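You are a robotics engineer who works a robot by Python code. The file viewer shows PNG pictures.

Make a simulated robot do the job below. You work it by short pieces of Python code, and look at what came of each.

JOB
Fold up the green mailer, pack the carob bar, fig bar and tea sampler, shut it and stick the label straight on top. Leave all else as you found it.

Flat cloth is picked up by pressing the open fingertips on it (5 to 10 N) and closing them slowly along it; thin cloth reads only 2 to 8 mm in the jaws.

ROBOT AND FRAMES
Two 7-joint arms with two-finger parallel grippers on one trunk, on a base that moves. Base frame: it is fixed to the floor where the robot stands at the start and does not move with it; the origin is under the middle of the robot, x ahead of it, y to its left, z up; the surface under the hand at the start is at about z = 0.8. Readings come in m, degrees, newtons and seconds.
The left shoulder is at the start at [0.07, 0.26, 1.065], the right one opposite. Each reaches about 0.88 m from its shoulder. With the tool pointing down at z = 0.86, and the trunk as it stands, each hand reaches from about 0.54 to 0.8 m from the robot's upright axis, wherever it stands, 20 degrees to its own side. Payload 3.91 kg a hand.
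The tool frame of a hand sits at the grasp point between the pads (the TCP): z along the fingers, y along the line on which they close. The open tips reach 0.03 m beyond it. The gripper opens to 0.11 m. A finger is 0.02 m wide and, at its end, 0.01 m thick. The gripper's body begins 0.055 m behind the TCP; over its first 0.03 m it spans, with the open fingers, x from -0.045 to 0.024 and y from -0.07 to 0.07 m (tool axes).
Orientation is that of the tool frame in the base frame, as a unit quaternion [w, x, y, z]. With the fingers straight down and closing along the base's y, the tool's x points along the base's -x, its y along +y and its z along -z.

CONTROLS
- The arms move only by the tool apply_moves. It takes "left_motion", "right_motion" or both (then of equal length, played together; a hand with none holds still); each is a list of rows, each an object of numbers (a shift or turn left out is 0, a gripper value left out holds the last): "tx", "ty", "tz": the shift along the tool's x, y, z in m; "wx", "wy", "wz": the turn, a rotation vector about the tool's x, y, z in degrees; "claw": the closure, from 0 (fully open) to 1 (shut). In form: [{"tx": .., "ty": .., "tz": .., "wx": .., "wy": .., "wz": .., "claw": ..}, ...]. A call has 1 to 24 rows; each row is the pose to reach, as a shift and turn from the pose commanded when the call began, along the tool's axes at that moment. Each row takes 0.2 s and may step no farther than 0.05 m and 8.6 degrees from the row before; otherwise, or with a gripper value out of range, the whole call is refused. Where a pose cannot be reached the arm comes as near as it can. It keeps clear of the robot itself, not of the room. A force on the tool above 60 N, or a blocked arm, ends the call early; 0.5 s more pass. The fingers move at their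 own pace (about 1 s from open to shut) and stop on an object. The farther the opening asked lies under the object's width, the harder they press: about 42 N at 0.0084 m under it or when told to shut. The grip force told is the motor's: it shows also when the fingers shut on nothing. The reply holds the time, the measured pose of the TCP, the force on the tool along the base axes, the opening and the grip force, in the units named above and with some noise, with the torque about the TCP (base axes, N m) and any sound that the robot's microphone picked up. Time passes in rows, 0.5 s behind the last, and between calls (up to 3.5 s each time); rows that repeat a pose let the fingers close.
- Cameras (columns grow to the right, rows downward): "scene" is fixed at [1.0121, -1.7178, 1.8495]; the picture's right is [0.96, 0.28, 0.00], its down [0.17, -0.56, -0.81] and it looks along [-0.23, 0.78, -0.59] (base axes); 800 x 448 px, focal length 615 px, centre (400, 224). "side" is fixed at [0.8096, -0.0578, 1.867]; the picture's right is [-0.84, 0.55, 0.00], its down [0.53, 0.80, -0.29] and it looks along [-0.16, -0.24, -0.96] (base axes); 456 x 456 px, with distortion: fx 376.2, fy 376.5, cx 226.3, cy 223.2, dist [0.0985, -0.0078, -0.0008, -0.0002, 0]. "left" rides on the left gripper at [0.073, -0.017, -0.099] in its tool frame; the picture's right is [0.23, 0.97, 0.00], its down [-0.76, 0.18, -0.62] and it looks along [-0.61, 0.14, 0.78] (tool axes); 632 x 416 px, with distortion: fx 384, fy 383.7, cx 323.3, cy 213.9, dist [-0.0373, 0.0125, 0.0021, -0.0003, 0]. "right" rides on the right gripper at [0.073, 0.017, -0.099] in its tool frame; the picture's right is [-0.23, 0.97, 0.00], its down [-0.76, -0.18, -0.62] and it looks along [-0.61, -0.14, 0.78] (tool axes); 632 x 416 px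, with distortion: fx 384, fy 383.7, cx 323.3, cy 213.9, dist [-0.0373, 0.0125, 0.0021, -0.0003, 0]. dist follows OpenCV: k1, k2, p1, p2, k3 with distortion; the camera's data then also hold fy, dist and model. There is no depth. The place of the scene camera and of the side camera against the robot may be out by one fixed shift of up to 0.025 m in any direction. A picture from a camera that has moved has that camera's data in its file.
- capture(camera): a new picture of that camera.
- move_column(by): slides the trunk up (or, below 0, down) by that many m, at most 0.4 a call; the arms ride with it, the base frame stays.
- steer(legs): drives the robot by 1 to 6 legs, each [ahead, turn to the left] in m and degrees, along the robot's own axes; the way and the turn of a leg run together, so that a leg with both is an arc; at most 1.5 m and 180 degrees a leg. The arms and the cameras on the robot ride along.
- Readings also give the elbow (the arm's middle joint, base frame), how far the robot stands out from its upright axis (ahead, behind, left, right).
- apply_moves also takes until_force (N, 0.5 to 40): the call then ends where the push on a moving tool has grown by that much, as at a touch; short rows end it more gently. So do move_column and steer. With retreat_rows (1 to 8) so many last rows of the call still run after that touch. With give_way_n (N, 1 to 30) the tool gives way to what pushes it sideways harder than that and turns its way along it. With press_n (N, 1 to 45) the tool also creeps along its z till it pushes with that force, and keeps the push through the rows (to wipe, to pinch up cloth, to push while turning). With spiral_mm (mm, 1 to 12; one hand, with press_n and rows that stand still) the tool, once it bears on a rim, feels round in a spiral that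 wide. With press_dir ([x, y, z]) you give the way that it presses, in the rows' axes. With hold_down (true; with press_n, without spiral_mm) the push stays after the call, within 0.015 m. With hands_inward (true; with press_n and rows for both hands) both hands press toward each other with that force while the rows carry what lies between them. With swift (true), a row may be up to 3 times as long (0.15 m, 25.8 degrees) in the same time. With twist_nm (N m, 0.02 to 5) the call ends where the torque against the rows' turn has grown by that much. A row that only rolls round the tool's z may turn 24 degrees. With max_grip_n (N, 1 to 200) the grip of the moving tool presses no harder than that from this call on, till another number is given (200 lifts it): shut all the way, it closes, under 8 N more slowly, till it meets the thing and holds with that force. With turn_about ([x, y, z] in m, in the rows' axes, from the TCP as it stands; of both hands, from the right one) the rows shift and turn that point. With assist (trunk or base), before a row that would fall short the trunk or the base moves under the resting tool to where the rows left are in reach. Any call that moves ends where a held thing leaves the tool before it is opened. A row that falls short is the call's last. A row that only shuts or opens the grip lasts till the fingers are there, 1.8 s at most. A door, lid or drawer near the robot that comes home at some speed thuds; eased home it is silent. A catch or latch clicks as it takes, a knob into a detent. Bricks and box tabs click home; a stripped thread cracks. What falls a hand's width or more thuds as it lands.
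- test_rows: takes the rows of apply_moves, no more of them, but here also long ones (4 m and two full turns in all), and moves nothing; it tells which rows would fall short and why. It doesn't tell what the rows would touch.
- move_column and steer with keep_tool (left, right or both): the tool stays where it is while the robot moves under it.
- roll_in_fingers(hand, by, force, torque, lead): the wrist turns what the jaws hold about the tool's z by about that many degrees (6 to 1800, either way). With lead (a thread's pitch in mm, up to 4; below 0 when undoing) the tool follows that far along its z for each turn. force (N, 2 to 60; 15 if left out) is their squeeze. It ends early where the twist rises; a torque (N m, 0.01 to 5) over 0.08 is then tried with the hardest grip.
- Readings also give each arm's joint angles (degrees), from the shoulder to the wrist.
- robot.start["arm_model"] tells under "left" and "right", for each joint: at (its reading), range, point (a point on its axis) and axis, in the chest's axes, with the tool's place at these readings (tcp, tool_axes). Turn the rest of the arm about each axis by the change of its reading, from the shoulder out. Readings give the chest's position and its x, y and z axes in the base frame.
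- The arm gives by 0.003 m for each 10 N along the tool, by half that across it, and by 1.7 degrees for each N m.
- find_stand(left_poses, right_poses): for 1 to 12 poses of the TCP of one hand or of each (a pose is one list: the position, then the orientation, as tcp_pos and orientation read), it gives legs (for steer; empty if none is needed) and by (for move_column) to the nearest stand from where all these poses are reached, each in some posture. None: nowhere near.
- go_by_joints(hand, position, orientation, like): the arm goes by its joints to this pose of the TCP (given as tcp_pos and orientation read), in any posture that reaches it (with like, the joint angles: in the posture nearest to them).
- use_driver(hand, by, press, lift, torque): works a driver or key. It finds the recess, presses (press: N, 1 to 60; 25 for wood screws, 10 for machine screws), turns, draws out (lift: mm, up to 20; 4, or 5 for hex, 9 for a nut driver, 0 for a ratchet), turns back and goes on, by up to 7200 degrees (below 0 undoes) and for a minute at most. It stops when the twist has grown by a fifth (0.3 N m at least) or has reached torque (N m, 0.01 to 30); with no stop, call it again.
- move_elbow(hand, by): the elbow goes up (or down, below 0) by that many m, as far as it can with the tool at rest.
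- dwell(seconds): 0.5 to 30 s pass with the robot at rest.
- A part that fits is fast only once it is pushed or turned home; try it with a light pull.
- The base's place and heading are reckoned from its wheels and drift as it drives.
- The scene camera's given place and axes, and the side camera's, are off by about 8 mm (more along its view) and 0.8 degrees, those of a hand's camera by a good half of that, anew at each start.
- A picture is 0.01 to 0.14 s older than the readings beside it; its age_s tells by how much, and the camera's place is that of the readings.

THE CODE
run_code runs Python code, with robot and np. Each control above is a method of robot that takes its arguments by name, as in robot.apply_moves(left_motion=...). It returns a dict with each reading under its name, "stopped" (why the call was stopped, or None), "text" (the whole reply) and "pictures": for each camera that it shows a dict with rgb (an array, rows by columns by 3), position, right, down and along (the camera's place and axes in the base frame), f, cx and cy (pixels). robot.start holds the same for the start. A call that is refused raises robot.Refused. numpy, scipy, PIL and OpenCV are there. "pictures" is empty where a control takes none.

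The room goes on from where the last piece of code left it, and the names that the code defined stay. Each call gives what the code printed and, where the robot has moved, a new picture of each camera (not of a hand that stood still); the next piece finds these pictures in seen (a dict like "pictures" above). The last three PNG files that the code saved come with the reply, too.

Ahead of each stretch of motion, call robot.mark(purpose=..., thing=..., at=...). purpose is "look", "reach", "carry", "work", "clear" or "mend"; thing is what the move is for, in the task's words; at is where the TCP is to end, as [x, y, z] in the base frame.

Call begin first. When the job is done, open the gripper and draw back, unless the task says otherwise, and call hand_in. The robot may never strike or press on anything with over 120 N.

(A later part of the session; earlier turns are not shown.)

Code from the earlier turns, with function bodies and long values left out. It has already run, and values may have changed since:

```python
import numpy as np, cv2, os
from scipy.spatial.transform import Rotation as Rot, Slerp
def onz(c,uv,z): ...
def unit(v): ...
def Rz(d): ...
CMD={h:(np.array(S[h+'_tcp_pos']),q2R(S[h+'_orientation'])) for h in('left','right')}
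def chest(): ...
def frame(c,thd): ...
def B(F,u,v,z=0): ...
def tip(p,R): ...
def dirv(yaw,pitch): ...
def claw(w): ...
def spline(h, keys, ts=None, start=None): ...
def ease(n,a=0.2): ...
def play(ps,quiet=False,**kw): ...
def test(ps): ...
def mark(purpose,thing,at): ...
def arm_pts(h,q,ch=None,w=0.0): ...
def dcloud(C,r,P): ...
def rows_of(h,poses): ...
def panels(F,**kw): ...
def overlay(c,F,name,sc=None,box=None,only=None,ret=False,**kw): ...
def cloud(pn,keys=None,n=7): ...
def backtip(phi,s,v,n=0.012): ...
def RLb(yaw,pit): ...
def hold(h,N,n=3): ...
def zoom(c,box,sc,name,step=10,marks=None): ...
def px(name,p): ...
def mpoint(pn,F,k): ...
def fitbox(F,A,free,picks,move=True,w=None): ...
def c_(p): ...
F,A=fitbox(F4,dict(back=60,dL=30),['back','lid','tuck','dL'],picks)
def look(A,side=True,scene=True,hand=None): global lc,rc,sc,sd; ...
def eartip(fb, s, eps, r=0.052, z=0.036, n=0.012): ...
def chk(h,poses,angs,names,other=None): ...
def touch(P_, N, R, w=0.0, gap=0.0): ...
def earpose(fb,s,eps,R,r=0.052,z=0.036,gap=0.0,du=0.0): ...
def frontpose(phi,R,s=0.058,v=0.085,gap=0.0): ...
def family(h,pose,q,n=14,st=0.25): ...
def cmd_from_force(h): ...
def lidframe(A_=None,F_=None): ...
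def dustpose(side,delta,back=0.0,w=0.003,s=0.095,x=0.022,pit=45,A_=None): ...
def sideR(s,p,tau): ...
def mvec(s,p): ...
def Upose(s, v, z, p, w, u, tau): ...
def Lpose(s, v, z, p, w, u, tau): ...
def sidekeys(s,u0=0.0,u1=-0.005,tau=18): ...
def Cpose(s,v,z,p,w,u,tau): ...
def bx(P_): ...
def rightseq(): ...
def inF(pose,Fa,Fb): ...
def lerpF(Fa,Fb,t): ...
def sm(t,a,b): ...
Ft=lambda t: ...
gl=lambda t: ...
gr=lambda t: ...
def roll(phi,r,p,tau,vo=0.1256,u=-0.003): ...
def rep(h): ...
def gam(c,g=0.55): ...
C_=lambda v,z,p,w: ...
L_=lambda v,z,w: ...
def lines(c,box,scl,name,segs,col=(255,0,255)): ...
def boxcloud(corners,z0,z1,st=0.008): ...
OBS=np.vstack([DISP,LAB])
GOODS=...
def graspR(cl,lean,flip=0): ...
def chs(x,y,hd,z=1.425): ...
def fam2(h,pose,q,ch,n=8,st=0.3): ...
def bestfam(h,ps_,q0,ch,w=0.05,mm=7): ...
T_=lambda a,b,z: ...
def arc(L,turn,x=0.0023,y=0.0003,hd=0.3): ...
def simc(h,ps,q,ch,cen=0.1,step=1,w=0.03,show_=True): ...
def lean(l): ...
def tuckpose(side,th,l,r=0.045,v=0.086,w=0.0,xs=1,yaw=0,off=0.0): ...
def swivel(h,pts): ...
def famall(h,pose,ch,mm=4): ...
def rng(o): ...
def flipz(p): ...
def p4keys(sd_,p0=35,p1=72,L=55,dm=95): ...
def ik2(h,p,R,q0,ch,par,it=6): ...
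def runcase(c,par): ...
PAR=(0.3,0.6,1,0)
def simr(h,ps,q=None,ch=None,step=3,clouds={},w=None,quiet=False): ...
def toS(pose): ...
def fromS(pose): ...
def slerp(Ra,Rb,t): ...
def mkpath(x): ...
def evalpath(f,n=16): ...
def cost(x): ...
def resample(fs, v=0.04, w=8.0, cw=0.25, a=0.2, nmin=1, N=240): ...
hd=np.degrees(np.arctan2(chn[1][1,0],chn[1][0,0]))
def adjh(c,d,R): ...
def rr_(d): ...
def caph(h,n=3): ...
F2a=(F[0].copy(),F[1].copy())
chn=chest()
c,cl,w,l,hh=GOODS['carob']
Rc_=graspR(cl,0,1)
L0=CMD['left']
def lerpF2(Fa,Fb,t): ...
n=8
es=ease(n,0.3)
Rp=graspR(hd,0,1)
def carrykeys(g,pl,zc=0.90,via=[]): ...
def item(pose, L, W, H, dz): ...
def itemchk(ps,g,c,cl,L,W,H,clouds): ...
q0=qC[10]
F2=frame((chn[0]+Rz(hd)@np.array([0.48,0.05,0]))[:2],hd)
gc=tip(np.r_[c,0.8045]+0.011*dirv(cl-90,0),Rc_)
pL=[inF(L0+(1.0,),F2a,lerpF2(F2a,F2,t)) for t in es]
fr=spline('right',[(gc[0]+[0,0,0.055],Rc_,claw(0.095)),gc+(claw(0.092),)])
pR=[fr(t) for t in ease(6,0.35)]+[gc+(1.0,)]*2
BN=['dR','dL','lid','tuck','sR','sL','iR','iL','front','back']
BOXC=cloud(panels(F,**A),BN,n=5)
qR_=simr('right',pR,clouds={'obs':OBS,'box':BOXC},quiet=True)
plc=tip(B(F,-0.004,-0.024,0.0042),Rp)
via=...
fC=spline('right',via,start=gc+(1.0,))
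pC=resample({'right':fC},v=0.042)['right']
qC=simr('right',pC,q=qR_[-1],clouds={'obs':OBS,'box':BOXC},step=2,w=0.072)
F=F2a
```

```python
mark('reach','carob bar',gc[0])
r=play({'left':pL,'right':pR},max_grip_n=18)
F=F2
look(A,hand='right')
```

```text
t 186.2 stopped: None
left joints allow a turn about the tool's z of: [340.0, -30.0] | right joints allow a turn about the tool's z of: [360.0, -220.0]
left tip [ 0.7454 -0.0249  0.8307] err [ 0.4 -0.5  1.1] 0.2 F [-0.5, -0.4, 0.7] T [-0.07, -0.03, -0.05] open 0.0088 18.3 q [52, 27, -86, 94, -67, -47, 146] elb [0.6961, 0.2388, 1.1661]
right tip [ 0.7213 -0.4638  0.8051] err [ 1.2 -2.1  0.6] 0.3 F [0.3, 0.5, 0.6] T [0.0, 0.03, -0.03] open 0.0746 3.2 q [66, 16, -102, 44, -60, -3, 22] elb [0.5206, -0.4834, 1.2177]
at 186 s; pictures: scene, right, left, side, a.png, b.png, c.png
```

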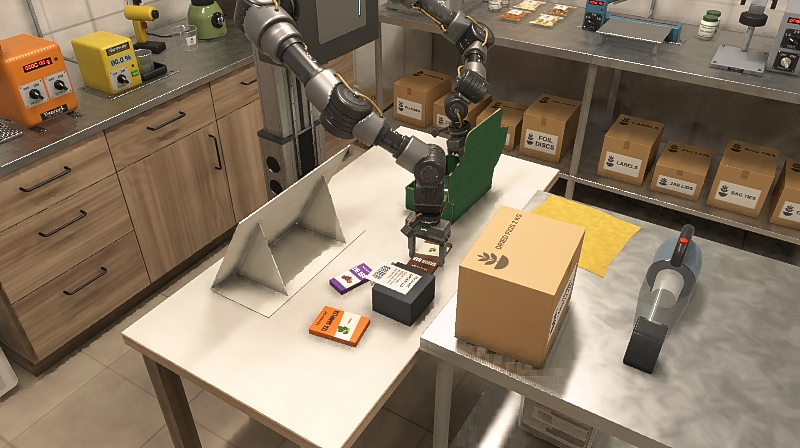

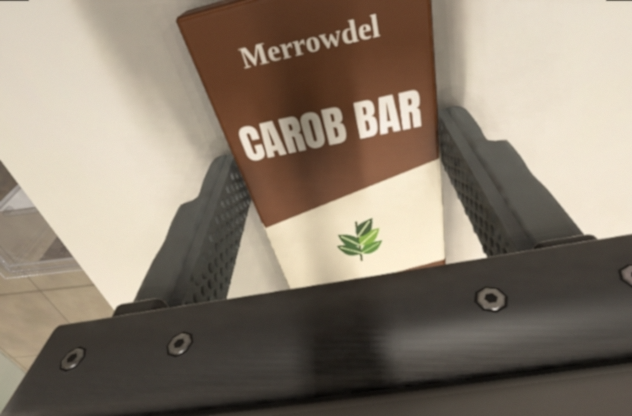

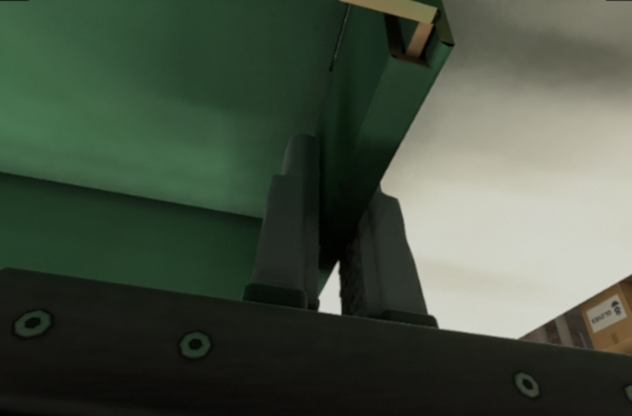

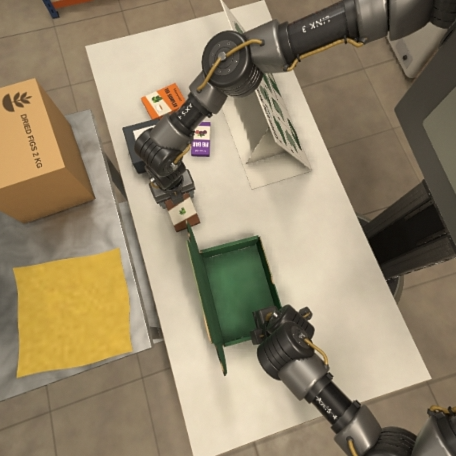

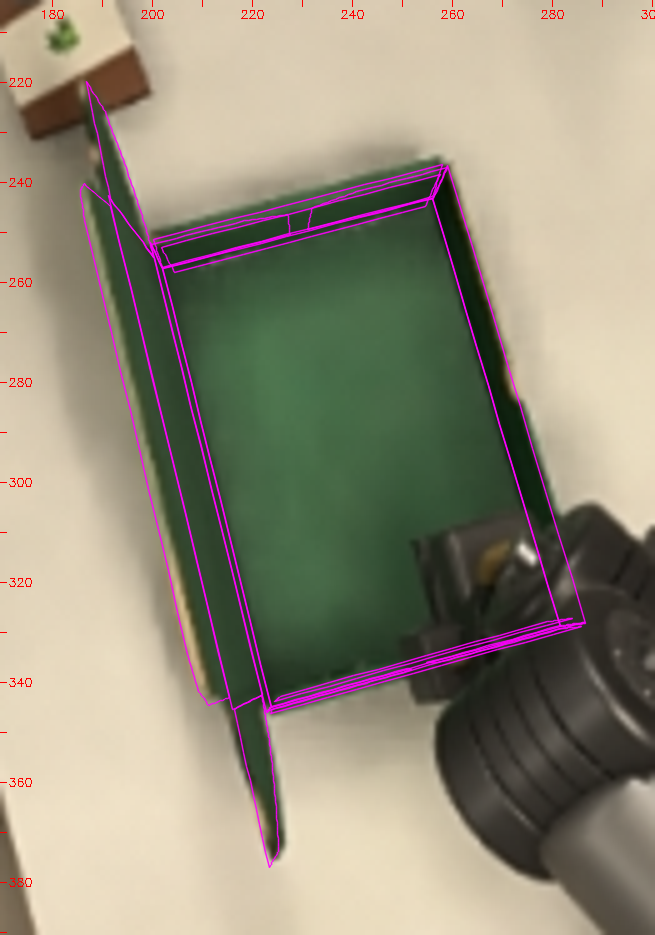

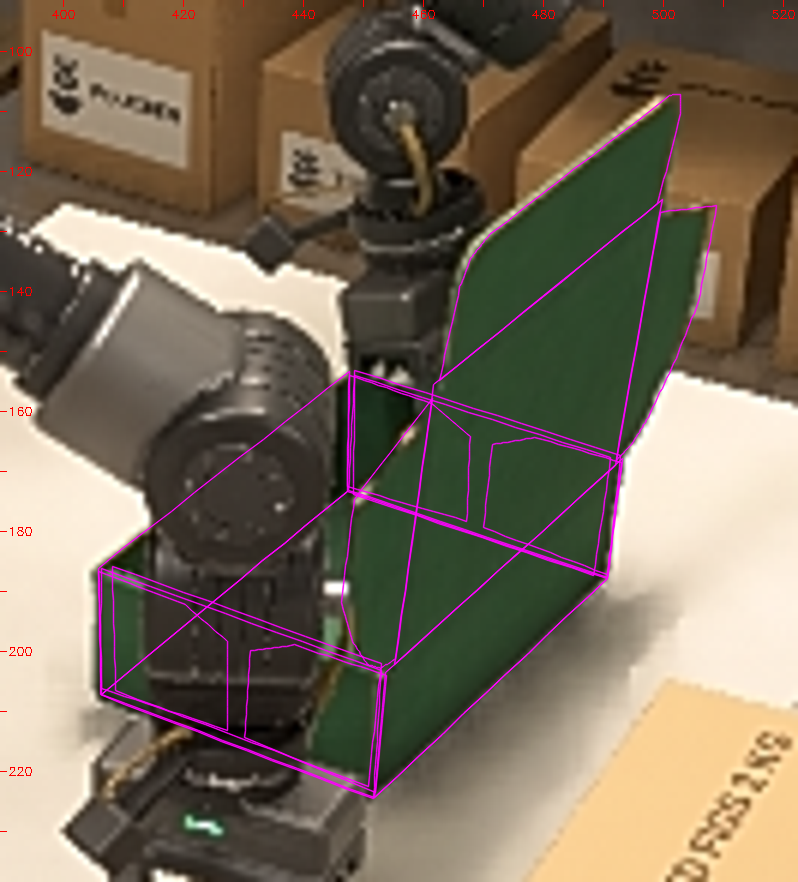

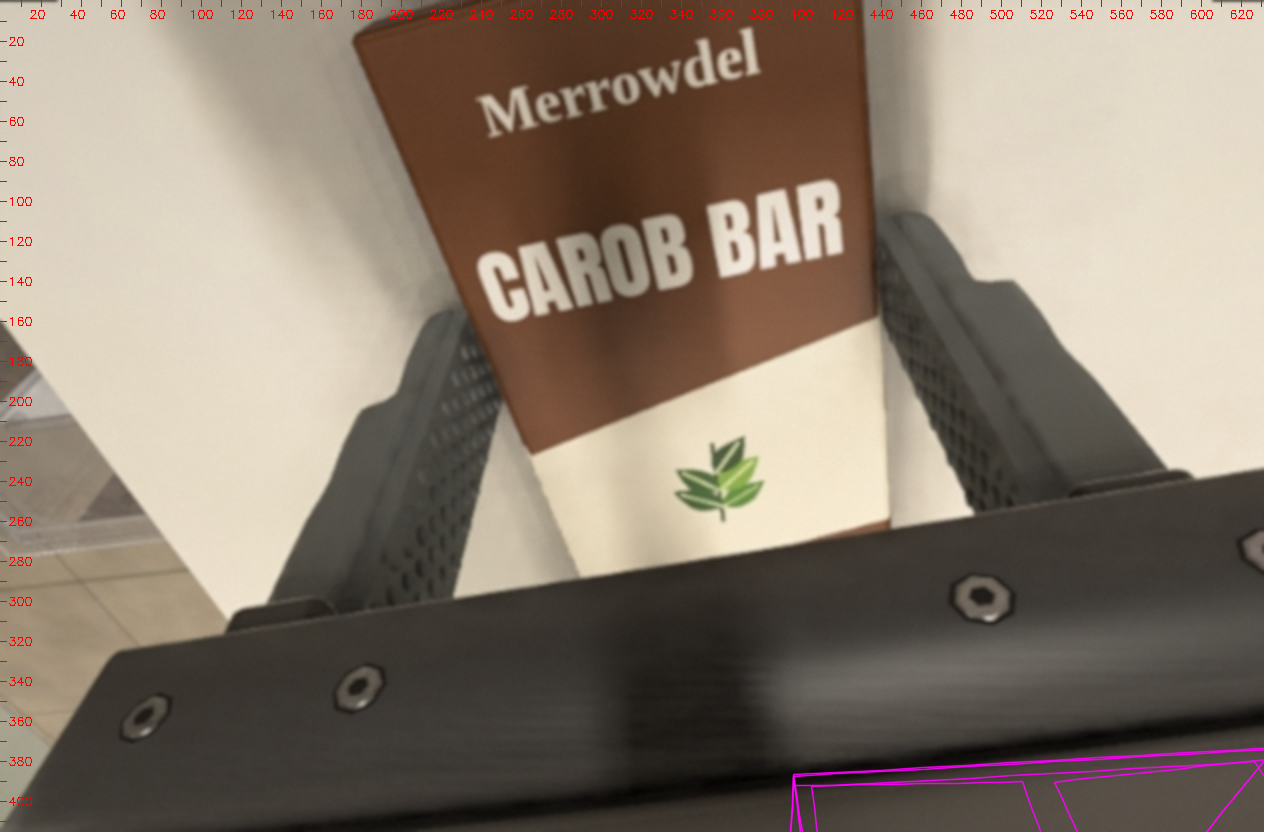

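```python
A.update(lid=-1.5,tuck=-2)
def lean(l): return {**A,'lid':l+90-A['back']}
LAM0=A['back']+A['lid']-90;print(LAM0)
waitL=dustpose(1,-3,back=0.075,w=0.03,s=0.1,x=0.036,pit=35,A_=A)
R0=CMD['left'][1];p0=CMD['left'][0]
kl=[(p0+[0,0,0.004],R0,claw(0.03)),(p0+[0,0,0.066],R0,claw(0.03)),tip(B(F,0.01,0.19,0.155),slerp(R0,waitL[1],0.45))+(claw(0.03),),waitL]
fl=spline('left',kl[1:],start=kl[0])
pL=[(p0,R0,claw(0.03))]+[kl[0]]+resample({'left':fl},v=0.045,w=8.4)['left'];print(len(pL))
plc=tip(B(F,-0.004,-0.024,0.0042),Rp);via[-1]=plc
fC=spline('right',via);pC=resample({'right':fC},v=0.036)['right']
pR=[CMD['right']+(1.0,)]+pC+[plc+(1.0,),plc+(claw(0.094),)];print(len(pR))
n=max(len(pL),len(pR));pL+=[pL[-1]]*(n-len(pL));pR+=[pR[-1]]*(n-len(pR))
BOXC=cloud(panels(F,**A),BN,n=5)
qL_=simr('left',pL,clouds={'box':cloud(panels(F,**A),['dL','lid','tuck'],n=5)},step=3);qR_=simr('right',pR,clouds={'box':BOXC},quiet=True,w=0.075)
def mutual(qa,qb,wa=0.03,wb=0.08):
    out=[]
    for a,b in zip(qa,qb):
        C1,r1=arm_pts('left',a,w=wa);C2,r2=arm_pts('right',b,w=wb);out.append(round(float(np.min(np.linalg.norm(C1[:,None]-C2[None],axis=2)-r1[:,None]-r2[None])),3))
    return out
print(mutual(qL_,qR_));r=test({'left':pL,'right':pR})
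```

```text
-3.0
18
19
   left 0 [ 52.  27. -87.  94. -67. -47. 146.] 0.0000 [0.7  0.24 1.17] card 0.360 table 0.028 box 0.067
   left 3 [ 57.  27. -86. 101. -77. -44. 157.] 0.0000 [0.71 0.23 1.19] card 0.358 table 0.074 box 0.070
   left 6 [ 60.  44. -84. 115. -63. -37. 132.] 0.0000 [0.71 0.33 1.24] card 0.408 table 0.131 box 0.078
   left 9 [ 56.  57. -81. 113. -44. -18.  92.] 0.0000 [0.67 0.41 1.26] card 0.471 table 0.150 box 0.069
   left 12 [ 60.  58. -80. 100. -42.   8.  66.] 0.0000 [0.67 0.41 1.27] card 0.505 table 0.179 box 0.040
   left 15 [ 69.  49. -87.  75. -50.  38.  37.] 0.0000 [0.71 0.36 1.28] card 0.535 table 0.206 box 0.031
   left 18 [ 74.  43. -94.  62. -53.  50.  25.] 0.0000 [0.73 0.33 1.3 ] card 0.548 table 0.209 box 0.041
left min {'card': 0.358, 'table': 0.028, 'box': 0.027, 'err': 0.0}
right min {'card': 0.091, 'table': 0.003, 'box': 0.014, 'err': 0.0}
[0.326, 0.326, 0.324, 0.317, 0.314, 0.319, 0.314, 0.305, 0.292, 0.274, 0.244, 0.212, 0.184, 0.17, 0.168, 0.173, 0.18, 0.184, 0.184]
every row is in reach
at 186 s; pictures: scene, side
```

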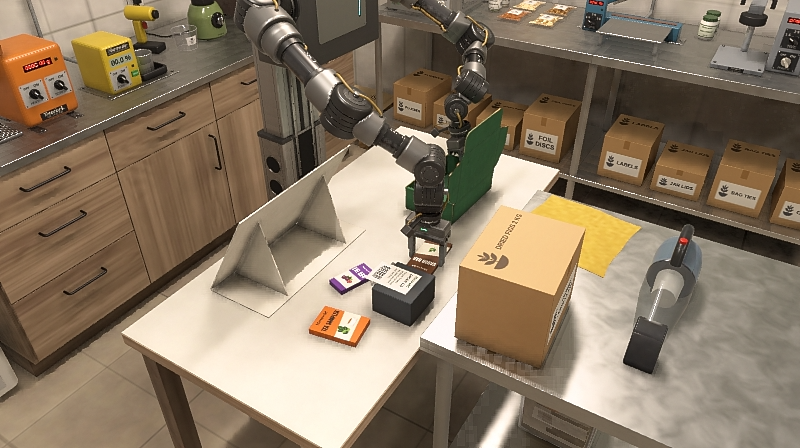

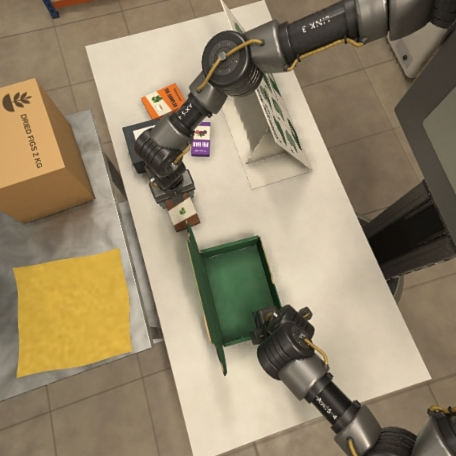

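```python
mark('carry','carob bar',plc[0])
r=play({'left':pL,'right':pR})
rep('right')
look(A,hand='right')
```

```text
t 191.1 stopped: None
left joints allow a turn about the tool's z of: [240.0, -170.0] | right joints allow a turn about the tool's z of: [170.0, -260.0]
left tip [0.8664 0.0283 1.0199] err [ 0.3 -2.7  0.4] 0.1 F [-0.2, 0.3, 0.1] T [-0.02, -0.04, -0.03] open 0.03 0.0 q [75, 44, -98, 64, -49, 51, 28] elb [0.7318, 0.3255, 1.305]
right tip [ 0.6994 -0.1618  0.8081] err [ 0.8 -1.3  0.9] 0.3 F [0.1, -0.5, -0.6] T [0.03, -0.01, 0.0] open 0.0944 0.0 q [66, -11, -114, 55, -61, -9, 68] elb [0.5695, -0.3176, 1.2208]
right tipbox [-0.0029 -0.0249  0.0051] F [ 0.3 -0.4 -0.6] w 0.0944 0.0
at 191 s; pictures: scene, right, left, side, a.png, b.png, c.png
```

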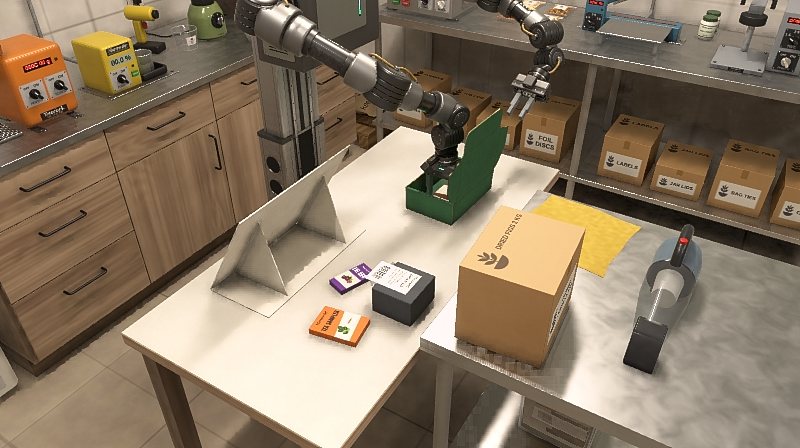

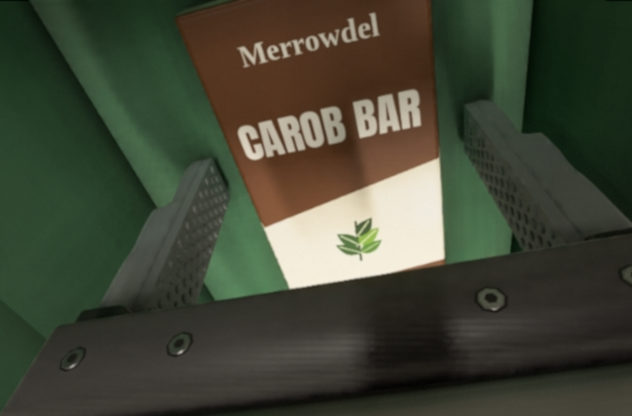

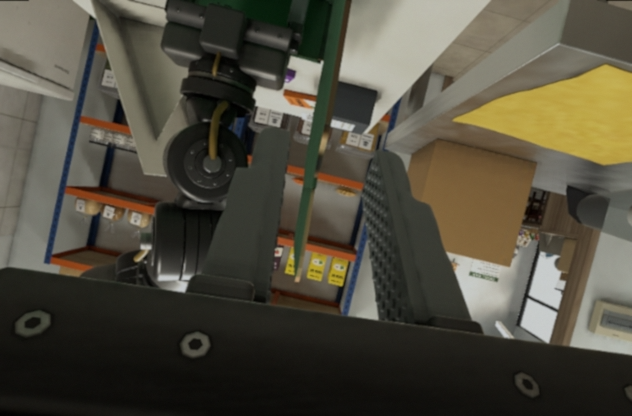

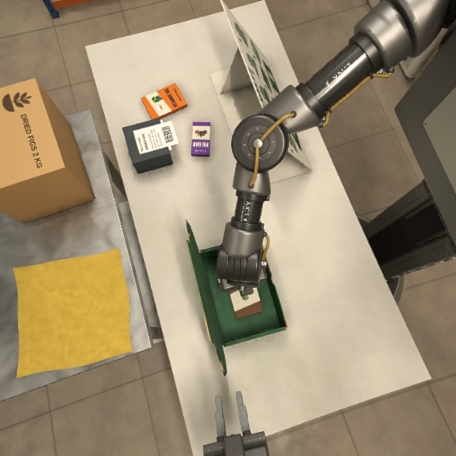

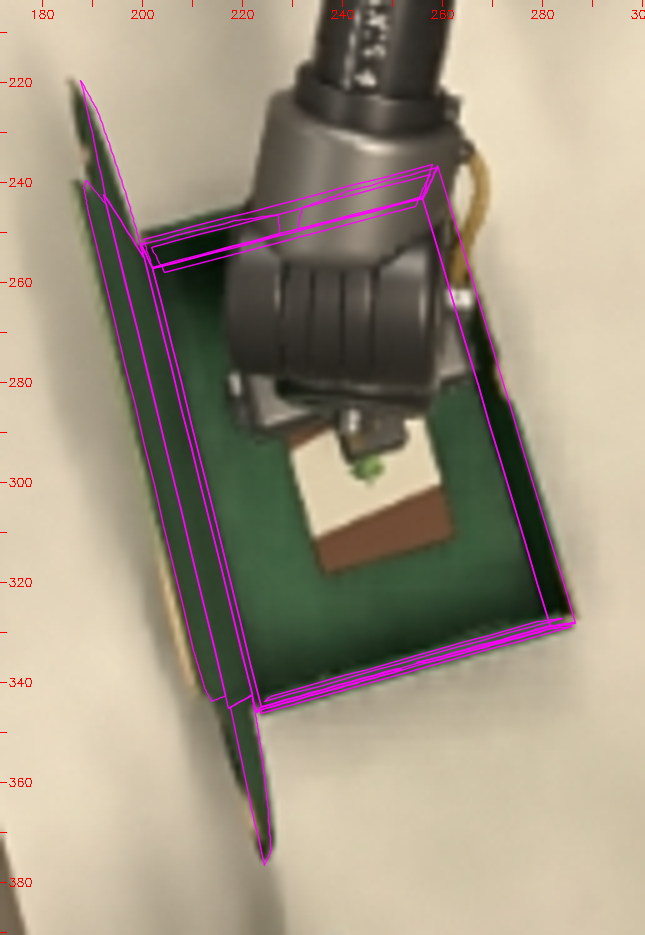

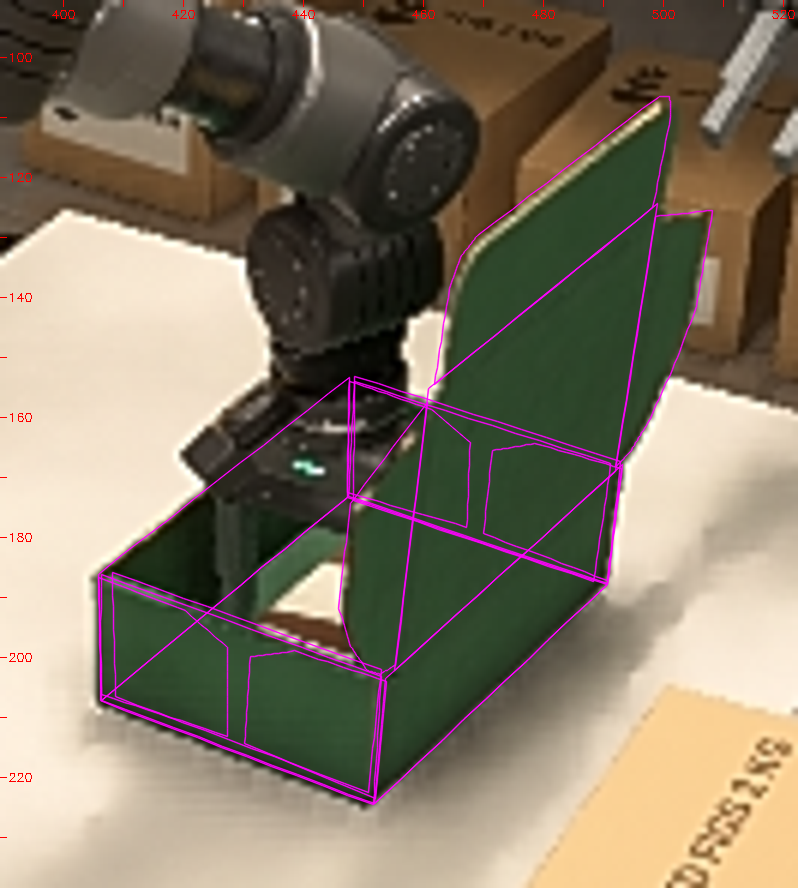

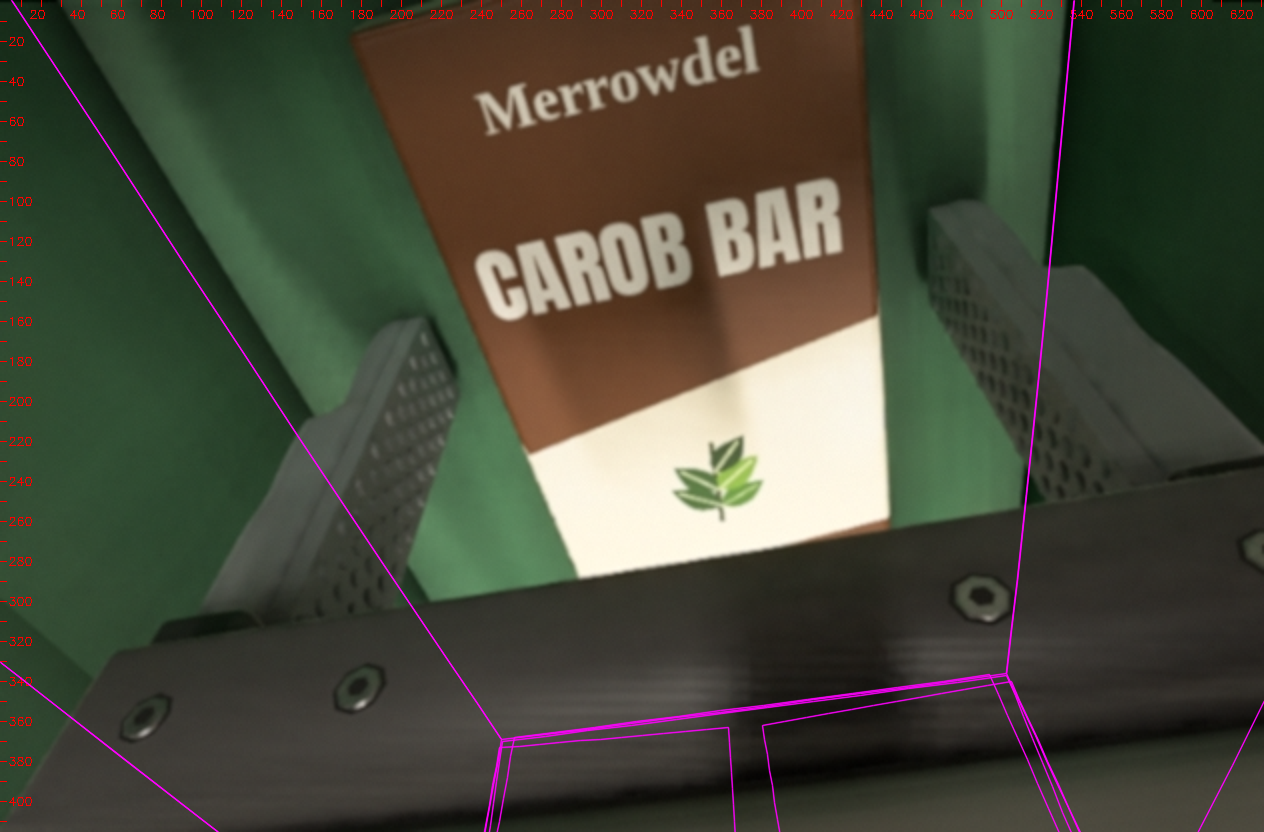

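```python
A.update(lid=-2.5,tuck=-3)
BOXC=cloud(panels(F,**A),BN,n=5)
c,cl,w,l,hh=GOODS['fig'];Rf=graspR(cl,0,1)
gf=tip(np.r_[c,0.806]-0.008*dirv(cl+90,0),Rf)
p0,R0=CMD['right']
ks=[tip(B(F,-0.005,-0.026,0.06),R0)+(claw(0.094),),tip(B(F,-0.014,-0.075,0.106),R0)+(claw(0.088),),tip(B(F,-0.018,-0.25,0.114),slerp(R0,Rf,0.4))+(claw(0.078),),(gf[0]+[0.004,0.05,0.10],Rf,claw(0.074)),(gf[0]+[0,0,0.058],Rf,claw(0.074))]
pR=resample({'right':spline('right',ks)},v=0.046)['right'];print(len(pR))
pD=[(gf[0]+[0,0,dz],Rf,claw(0.074)) for dz in(0.04,0.018,0.004,0)]
qR_=simr('right',pR+pD,clouds={'box':BOXC,'obs':OBS},step=2)
r=test({'right':pR+pD})
if 'every row' in r['text']:
    mark('reach','fig bar',gf[0]);r=play({'right':pR})
    rc=caph('right');save_=zoom(rc,(0,0,632,416),2,'c.png')
```

```text
15
   right 0 [  67.   -9. -112.   58.  -63.  -10.   70.] 0.0000 [ 0.57 -0.32  1.22] card 0.111 table 0.018 box 0.011 obs 0.320
   right 2 [  73.   -4. -106.   74.  -71.  -12.   78.] 0.0000 [ 0.58 -0.36  1.26] card 0.146 table 0.087 box 0.022 obs 0.329
   right 4 [  77.    9. -106.   91.  -72.  -13.   83.] 0.0000 [ 0.56 -0.45  1.29] card 0.132 table 0.112 box 0.035 obs 0.279
   right 6 [  79.   21. -109.  100.  -69.  -14.   82.] 0.0000 [ 0.53 -0.52  1.3 ] card 0.098 table 0.116 box 0.046 obs 0.222
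   right 8 [  80.   34. -111.  104.  -66.  -14.   77.] 0.0000 [ 0.47 -0.58  1.31] card 0.065 table 0.116 box 0.114 obs 0.143
   right 10 [  81.   45. -113.  103.  -62.  -13.   70.] 0.0000 [ 0.41 -0.63  1.32] card 0.058 table 0.112 box 0.185 obs 0.078
   right 12 [  79.   52. -114.   94.  -58.   -9.   57.] 0.0000 [ 0.37 -0.65  1.32] card 0.070 table 0.094 box 0.257 obs 0.039
   right 14 [  75.   52. -114.   86.  -54.   -7.   50.] 0.0000 [ 0.37 -0.65  1.3 ] card 0.075 table 0.063 box 0.280 obs 0.027
   right 16 [  69.   49. -113.   80.  -50.   -7.   47.] 0.0000 [ 0.38 -0.64  1.27] card 0.076 table 0.023 box 0.273 obs 0.019
   right 18 [  67.   48. -112.   76.  -48.   -7.   45.] 0.0000 [ 0.38 -0.63  1.26] card 0.078 table 0.005 box 0.271 obs 0.017
right min {'card': 0.058, 'table': 0.005, 'box': 0.011, 'obs': 0.017, 'err': 0.0}
every row is in reach
t 194.5 stopped: None
right joints allow a turn about the tool's z of: [130.0, -230.0]
left tip [0.8659 0.0281 1.02  ] err [-0.2 -2.9  0.5] 0.1 F [-0.3, 0.0, -0.4] T [0.03, 0.0, -0.01] open 0.03 0.1 q [75, 44, -98, 64, -49, 51, 28] elb [0.7319, 0.3245, 1.2994]
right tip [ 0.5498 -0.6042  0.8646] err [ 0.4 -2.2  0.6] 0.4 F [-0.1, 0.2, 0.5] T [0.02, 0.0, 0.0] open 0.0746 0.0 q [76, 52, -116, 86, -52, -6, 50] elb [0.3717, -0.6479, 1.3067]
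at 195 s; pictures: scene, right, side, c.png
```

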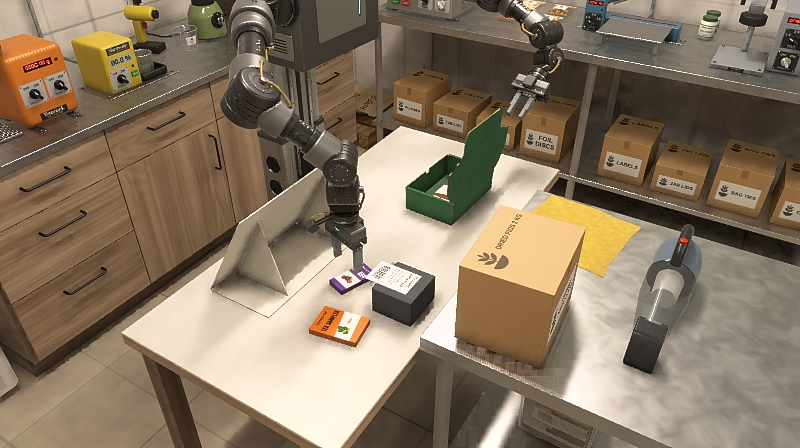

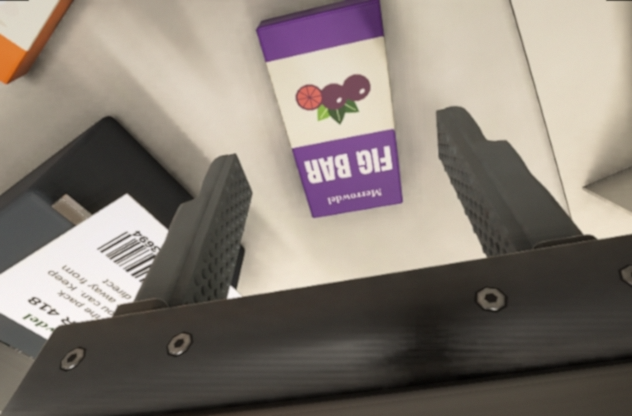

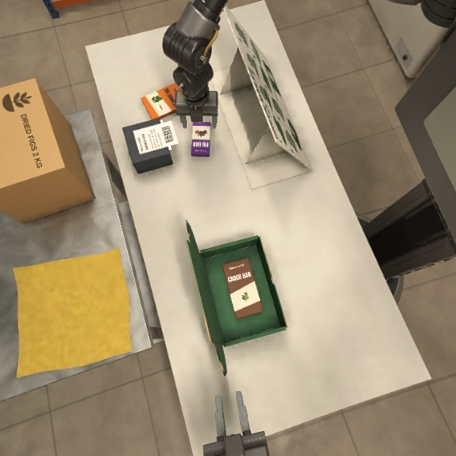

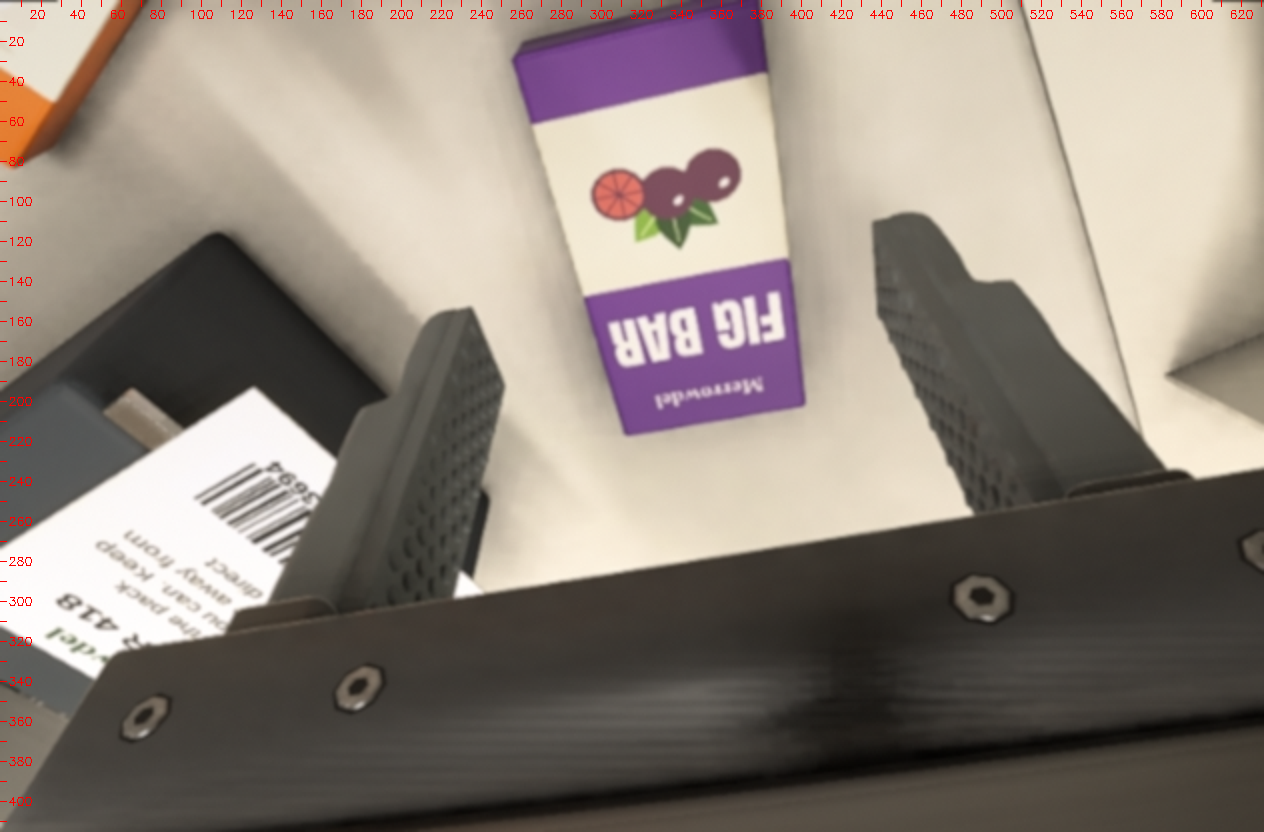

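```python
rcF1=rc
P4_=[np.ravel(onz(rc,np.array(uv,float),0.816)) for uv in((255.5,29),(311.5,216.5),(401,201.5))];print(np.round(P4_,4))
ax=unit(P4_[1]-P4_[0]);cf=(P4_[0]+P4_[2])/2;print(cf,np.degrees(np.arctan2(ax[1],ax[0])),np.linalg.norm(P4_[1]-P4_[0]),np.linalg.norm(P4_[1]-P4_[2]))
print('label NR',np.ravel(onz(rc,np.array((126.,193)),0.879)))
if np.linalg.norm(cf[:2]-c)<0.008:
    cl=np.degrees(np.arctan2(ax[1],ax[0]))-90;c=cf[:2];GOODS['fig']=(c,cl,w,l,hh)
    Rf=graspR(cl,0,1);gf=tip(np.r_[c,0.8055]-0.008*dirv(cl+90,0)+np.array([0,0.0015,0]),Rf)
    pD=[(gf[0]+[0,0,dz],Rf,claw(0.072)) for dz in(0.042,0.019,0.005,0)]+[gf+(1.0,)]*3
    r=play({'right':pD})
    rcF2=caph('right')
    Rp=graspR(hd+90,0,0);plf=tip(B(F,0.0,-0.060,0.013+0.0048),Rp)
    ks=[(gf[0]+[0,0,0.05],Rf),(gf[0]+[0.008,0.04,0.103],slerp(Rf,Rp,0.06)),tip(B(F,-0.008,-0.29,0.118),slerp(Rf,Rp,0.55)),tip(B(F,-0.006,-0.12,0.114),slerp(Rf,Rp,0.97)),tip(B(F,-0.001,-0.062,0.078),Rp),plf]
    pC=resample({'right':spline('right',ks)},v=0.043)['right'];print(len(pC))
    qC=simr('right',pC,clouds={'obs':OBS,'box':BOXC},step=2,w=0.055)
    itemchk(pC,gf,c,cl,l,w,hh,[OBS,BOXC]);r=test({'right':pC})
```

```text
[[ 0.5486 -0.6524  0.816 ]
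 [ 0.6092 -0.5654  0.816 ]
 [ 0.5658 -0.5352  0.816 ]]
[ 0.5572 -0.5938  0.816 ] 55.1106226445183 0.1060326438545562 0.05292958677547796
label NR [ 0.6085 -0.6557  0.879 ]
t 197.8 stopped: None
right joints allow a turn about the tool's z of: [140.0, -230.0]
left tip [0.8661 0.0282 1.02  ] err [-0.  -2.8  0.5] 0.1 F [-0.3, 0.2, 0.4] T [0.0, 0.03, -0.03] open 0.03 0.0 q [75, 44, -98, 64, -49, 51, 28] elb [0.7326, 0.3287, 1.3022]
right tip [ 0.5532 -0.6013  0.8062] err [ 0.7 -2.5  0.7] 0.2 F [0.1, 1.0, 0.6] T [0.02, -0.01, 0.01] open 0.0543 15.0 q [68, 46, -116, 76, -47, -5, 47] elb [0.3903, -0.6271, 1.2674]
17
   right 0 [  68.   48. -113.   78.  -49.   -7.   48.] 0.0000 [ 0.38 -0.63  1.27] card 0.079 table 0.016 obs 0.025 box 0.267
   right 2 [  75.   52. -110.   90.  -58.   -9.   55.] 0.0000 [ 0.37 -0.65  1.31] card 0.081 table 0.084 obs 0.038 box 0.265
   right 4 [  77.   48. -106.   99.  -66.  -13.   79.] 0.0000 [ 0.4  -0.64  1.31] card 0.063 table 0.114 obs 0.064 box 0.201
   right 6 [  76.   40. -104.  101.  -69.  -15.  105.] 0.0000 [ 0.44 -0.61  1.3 ] card 0.054 table 0.119 obs 0.103 box 0.144
   right 8 [  76.   31. -103.  100.  -72.  -15.  129.] 0.0000 [ 0.48 -0.57  1.29] card 0.051 table 0.120 obs 0.153 box 0.089
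   right 10 [  76.   21. -103.   97.  -74.  -15.  152.] 0.0000 [ 0.53 -0.52  1.28] card 0.073 table 0.119 obs 0.216 box 0.056
   right 12 [  75.    8. -103.   88.  -75.  -14.  167.] 0.0000 [ 0.56 -0.44  1.28] card 0.153 table 0.115 obs 0.289 box 0.043
   right 14 [  70.   -2. -107.   71.  -69.  -13.  163.] 0.0000 [ 0.57 -0.38  1.25] card 0.128 table 0.061 obs 0.316 box 0.016
   right 16 [  66.   -3. -109.   63.  -64.  -14.  158.] 0.0000 [ 0.56 -0.36  1.22] card 0.100 table 0.020 obs 0.308 box 0.010
right min {'card': 0.051, 'table': 0.016, 'obs': 0.025, 'box': 0.01, 'err': 0.0}
[np.float64(0.057), np.float64(0.037), np.float64(0.034), np.float64(0.053), np.float64(0.069), np.float64(0.086), np.float64(0.107), np.float64(0.096), np.float64(0.069), np.float64(0.049), np.float64(0.036), np.float64(0.029), np.float64(0.027), np.float64(0.021), np.float64(0.02), np.float64(0.019), np.float64(0.019)]
every row is in reach
at 198 s; pictures: scene, right, side
```

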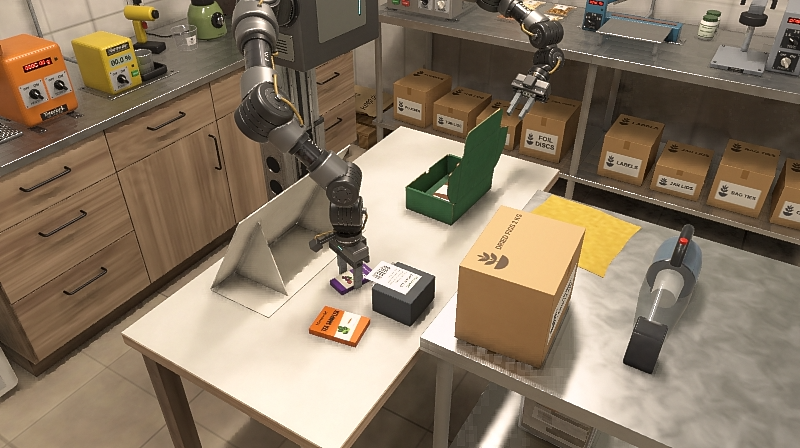

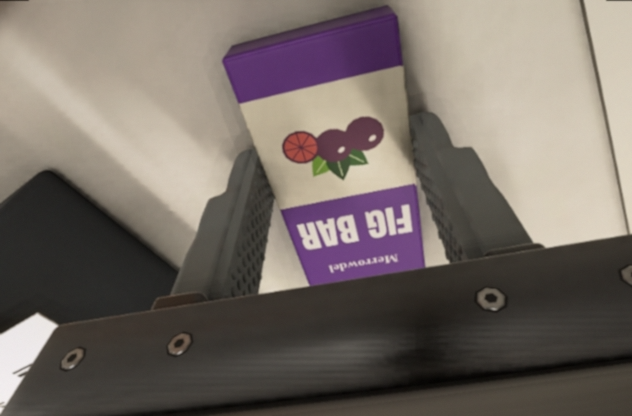

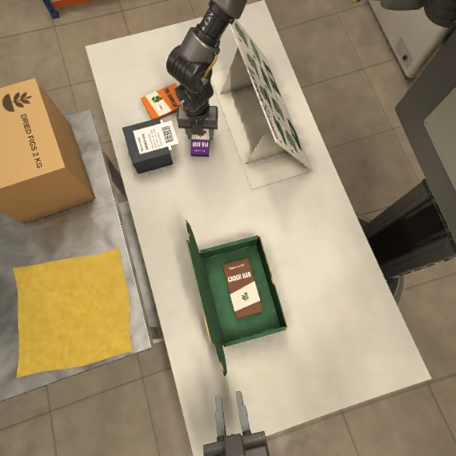

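```python
plf=tip(B(F,0.0,-0.059,0.013+0.005),Rp)
ks=[(gf[0]+[0,0,0.05],Rf),(gf[0]+[0.014,0.04,0.103],slerp(Rf,Rp,0.06)),tip(B(F,0.004,-0.29,0.116),slerp(Rf,Rp,0.5)),tip(B(F,-0.004,-0.12,0.112),slerp(Rf,Rp,0.95)),tip(B(F,-0.001,-0.061,0.078),Rp),plf]
pC=resample({'right':spline('right',ks)},v=0.043)['right']
mark('carry','fig bar',plf[0])
r=play({'right':pC+[plf+(1.0,),plf+(claw(0.067),)]})
rep('right')
zoom(caph('right'),(0,0,632,416),2,'c.png');
```

```text
t 202.3 stopped: None
right joints allow a turn about the tool's z of: [40.0, -350.0]
left tip [0.8663 0.0283 1.0199] err [ 0.2 -2.7  0.4] 0.1 F [-0.4, -0.2, -0.1] T [0.01, 0.02, -0.01] open 0.03 0.1 q [76, 44, -98, 64, -49, 51, 29] elb [0.7324, 0.3275, 1.2986]
right tip [ 0.6918 -0.1965  0.8221] err [ 0.3 -1.4  1.1] 0.4 F [0.2, 0.9, 0.4] T [0.04, -0.04, -0.02] open 0.0674 0.1 q [66, -3, -107, 64, -65, -15, 157] elb [0.5655, -0.3666, 1.2184]
right tipbox [ 0.0008 -0.0602  0.0191] F [-0.1  0.9  0.4] w 0.0674 0.1
at 202 s; pictures: scene, right, side, c.png
```

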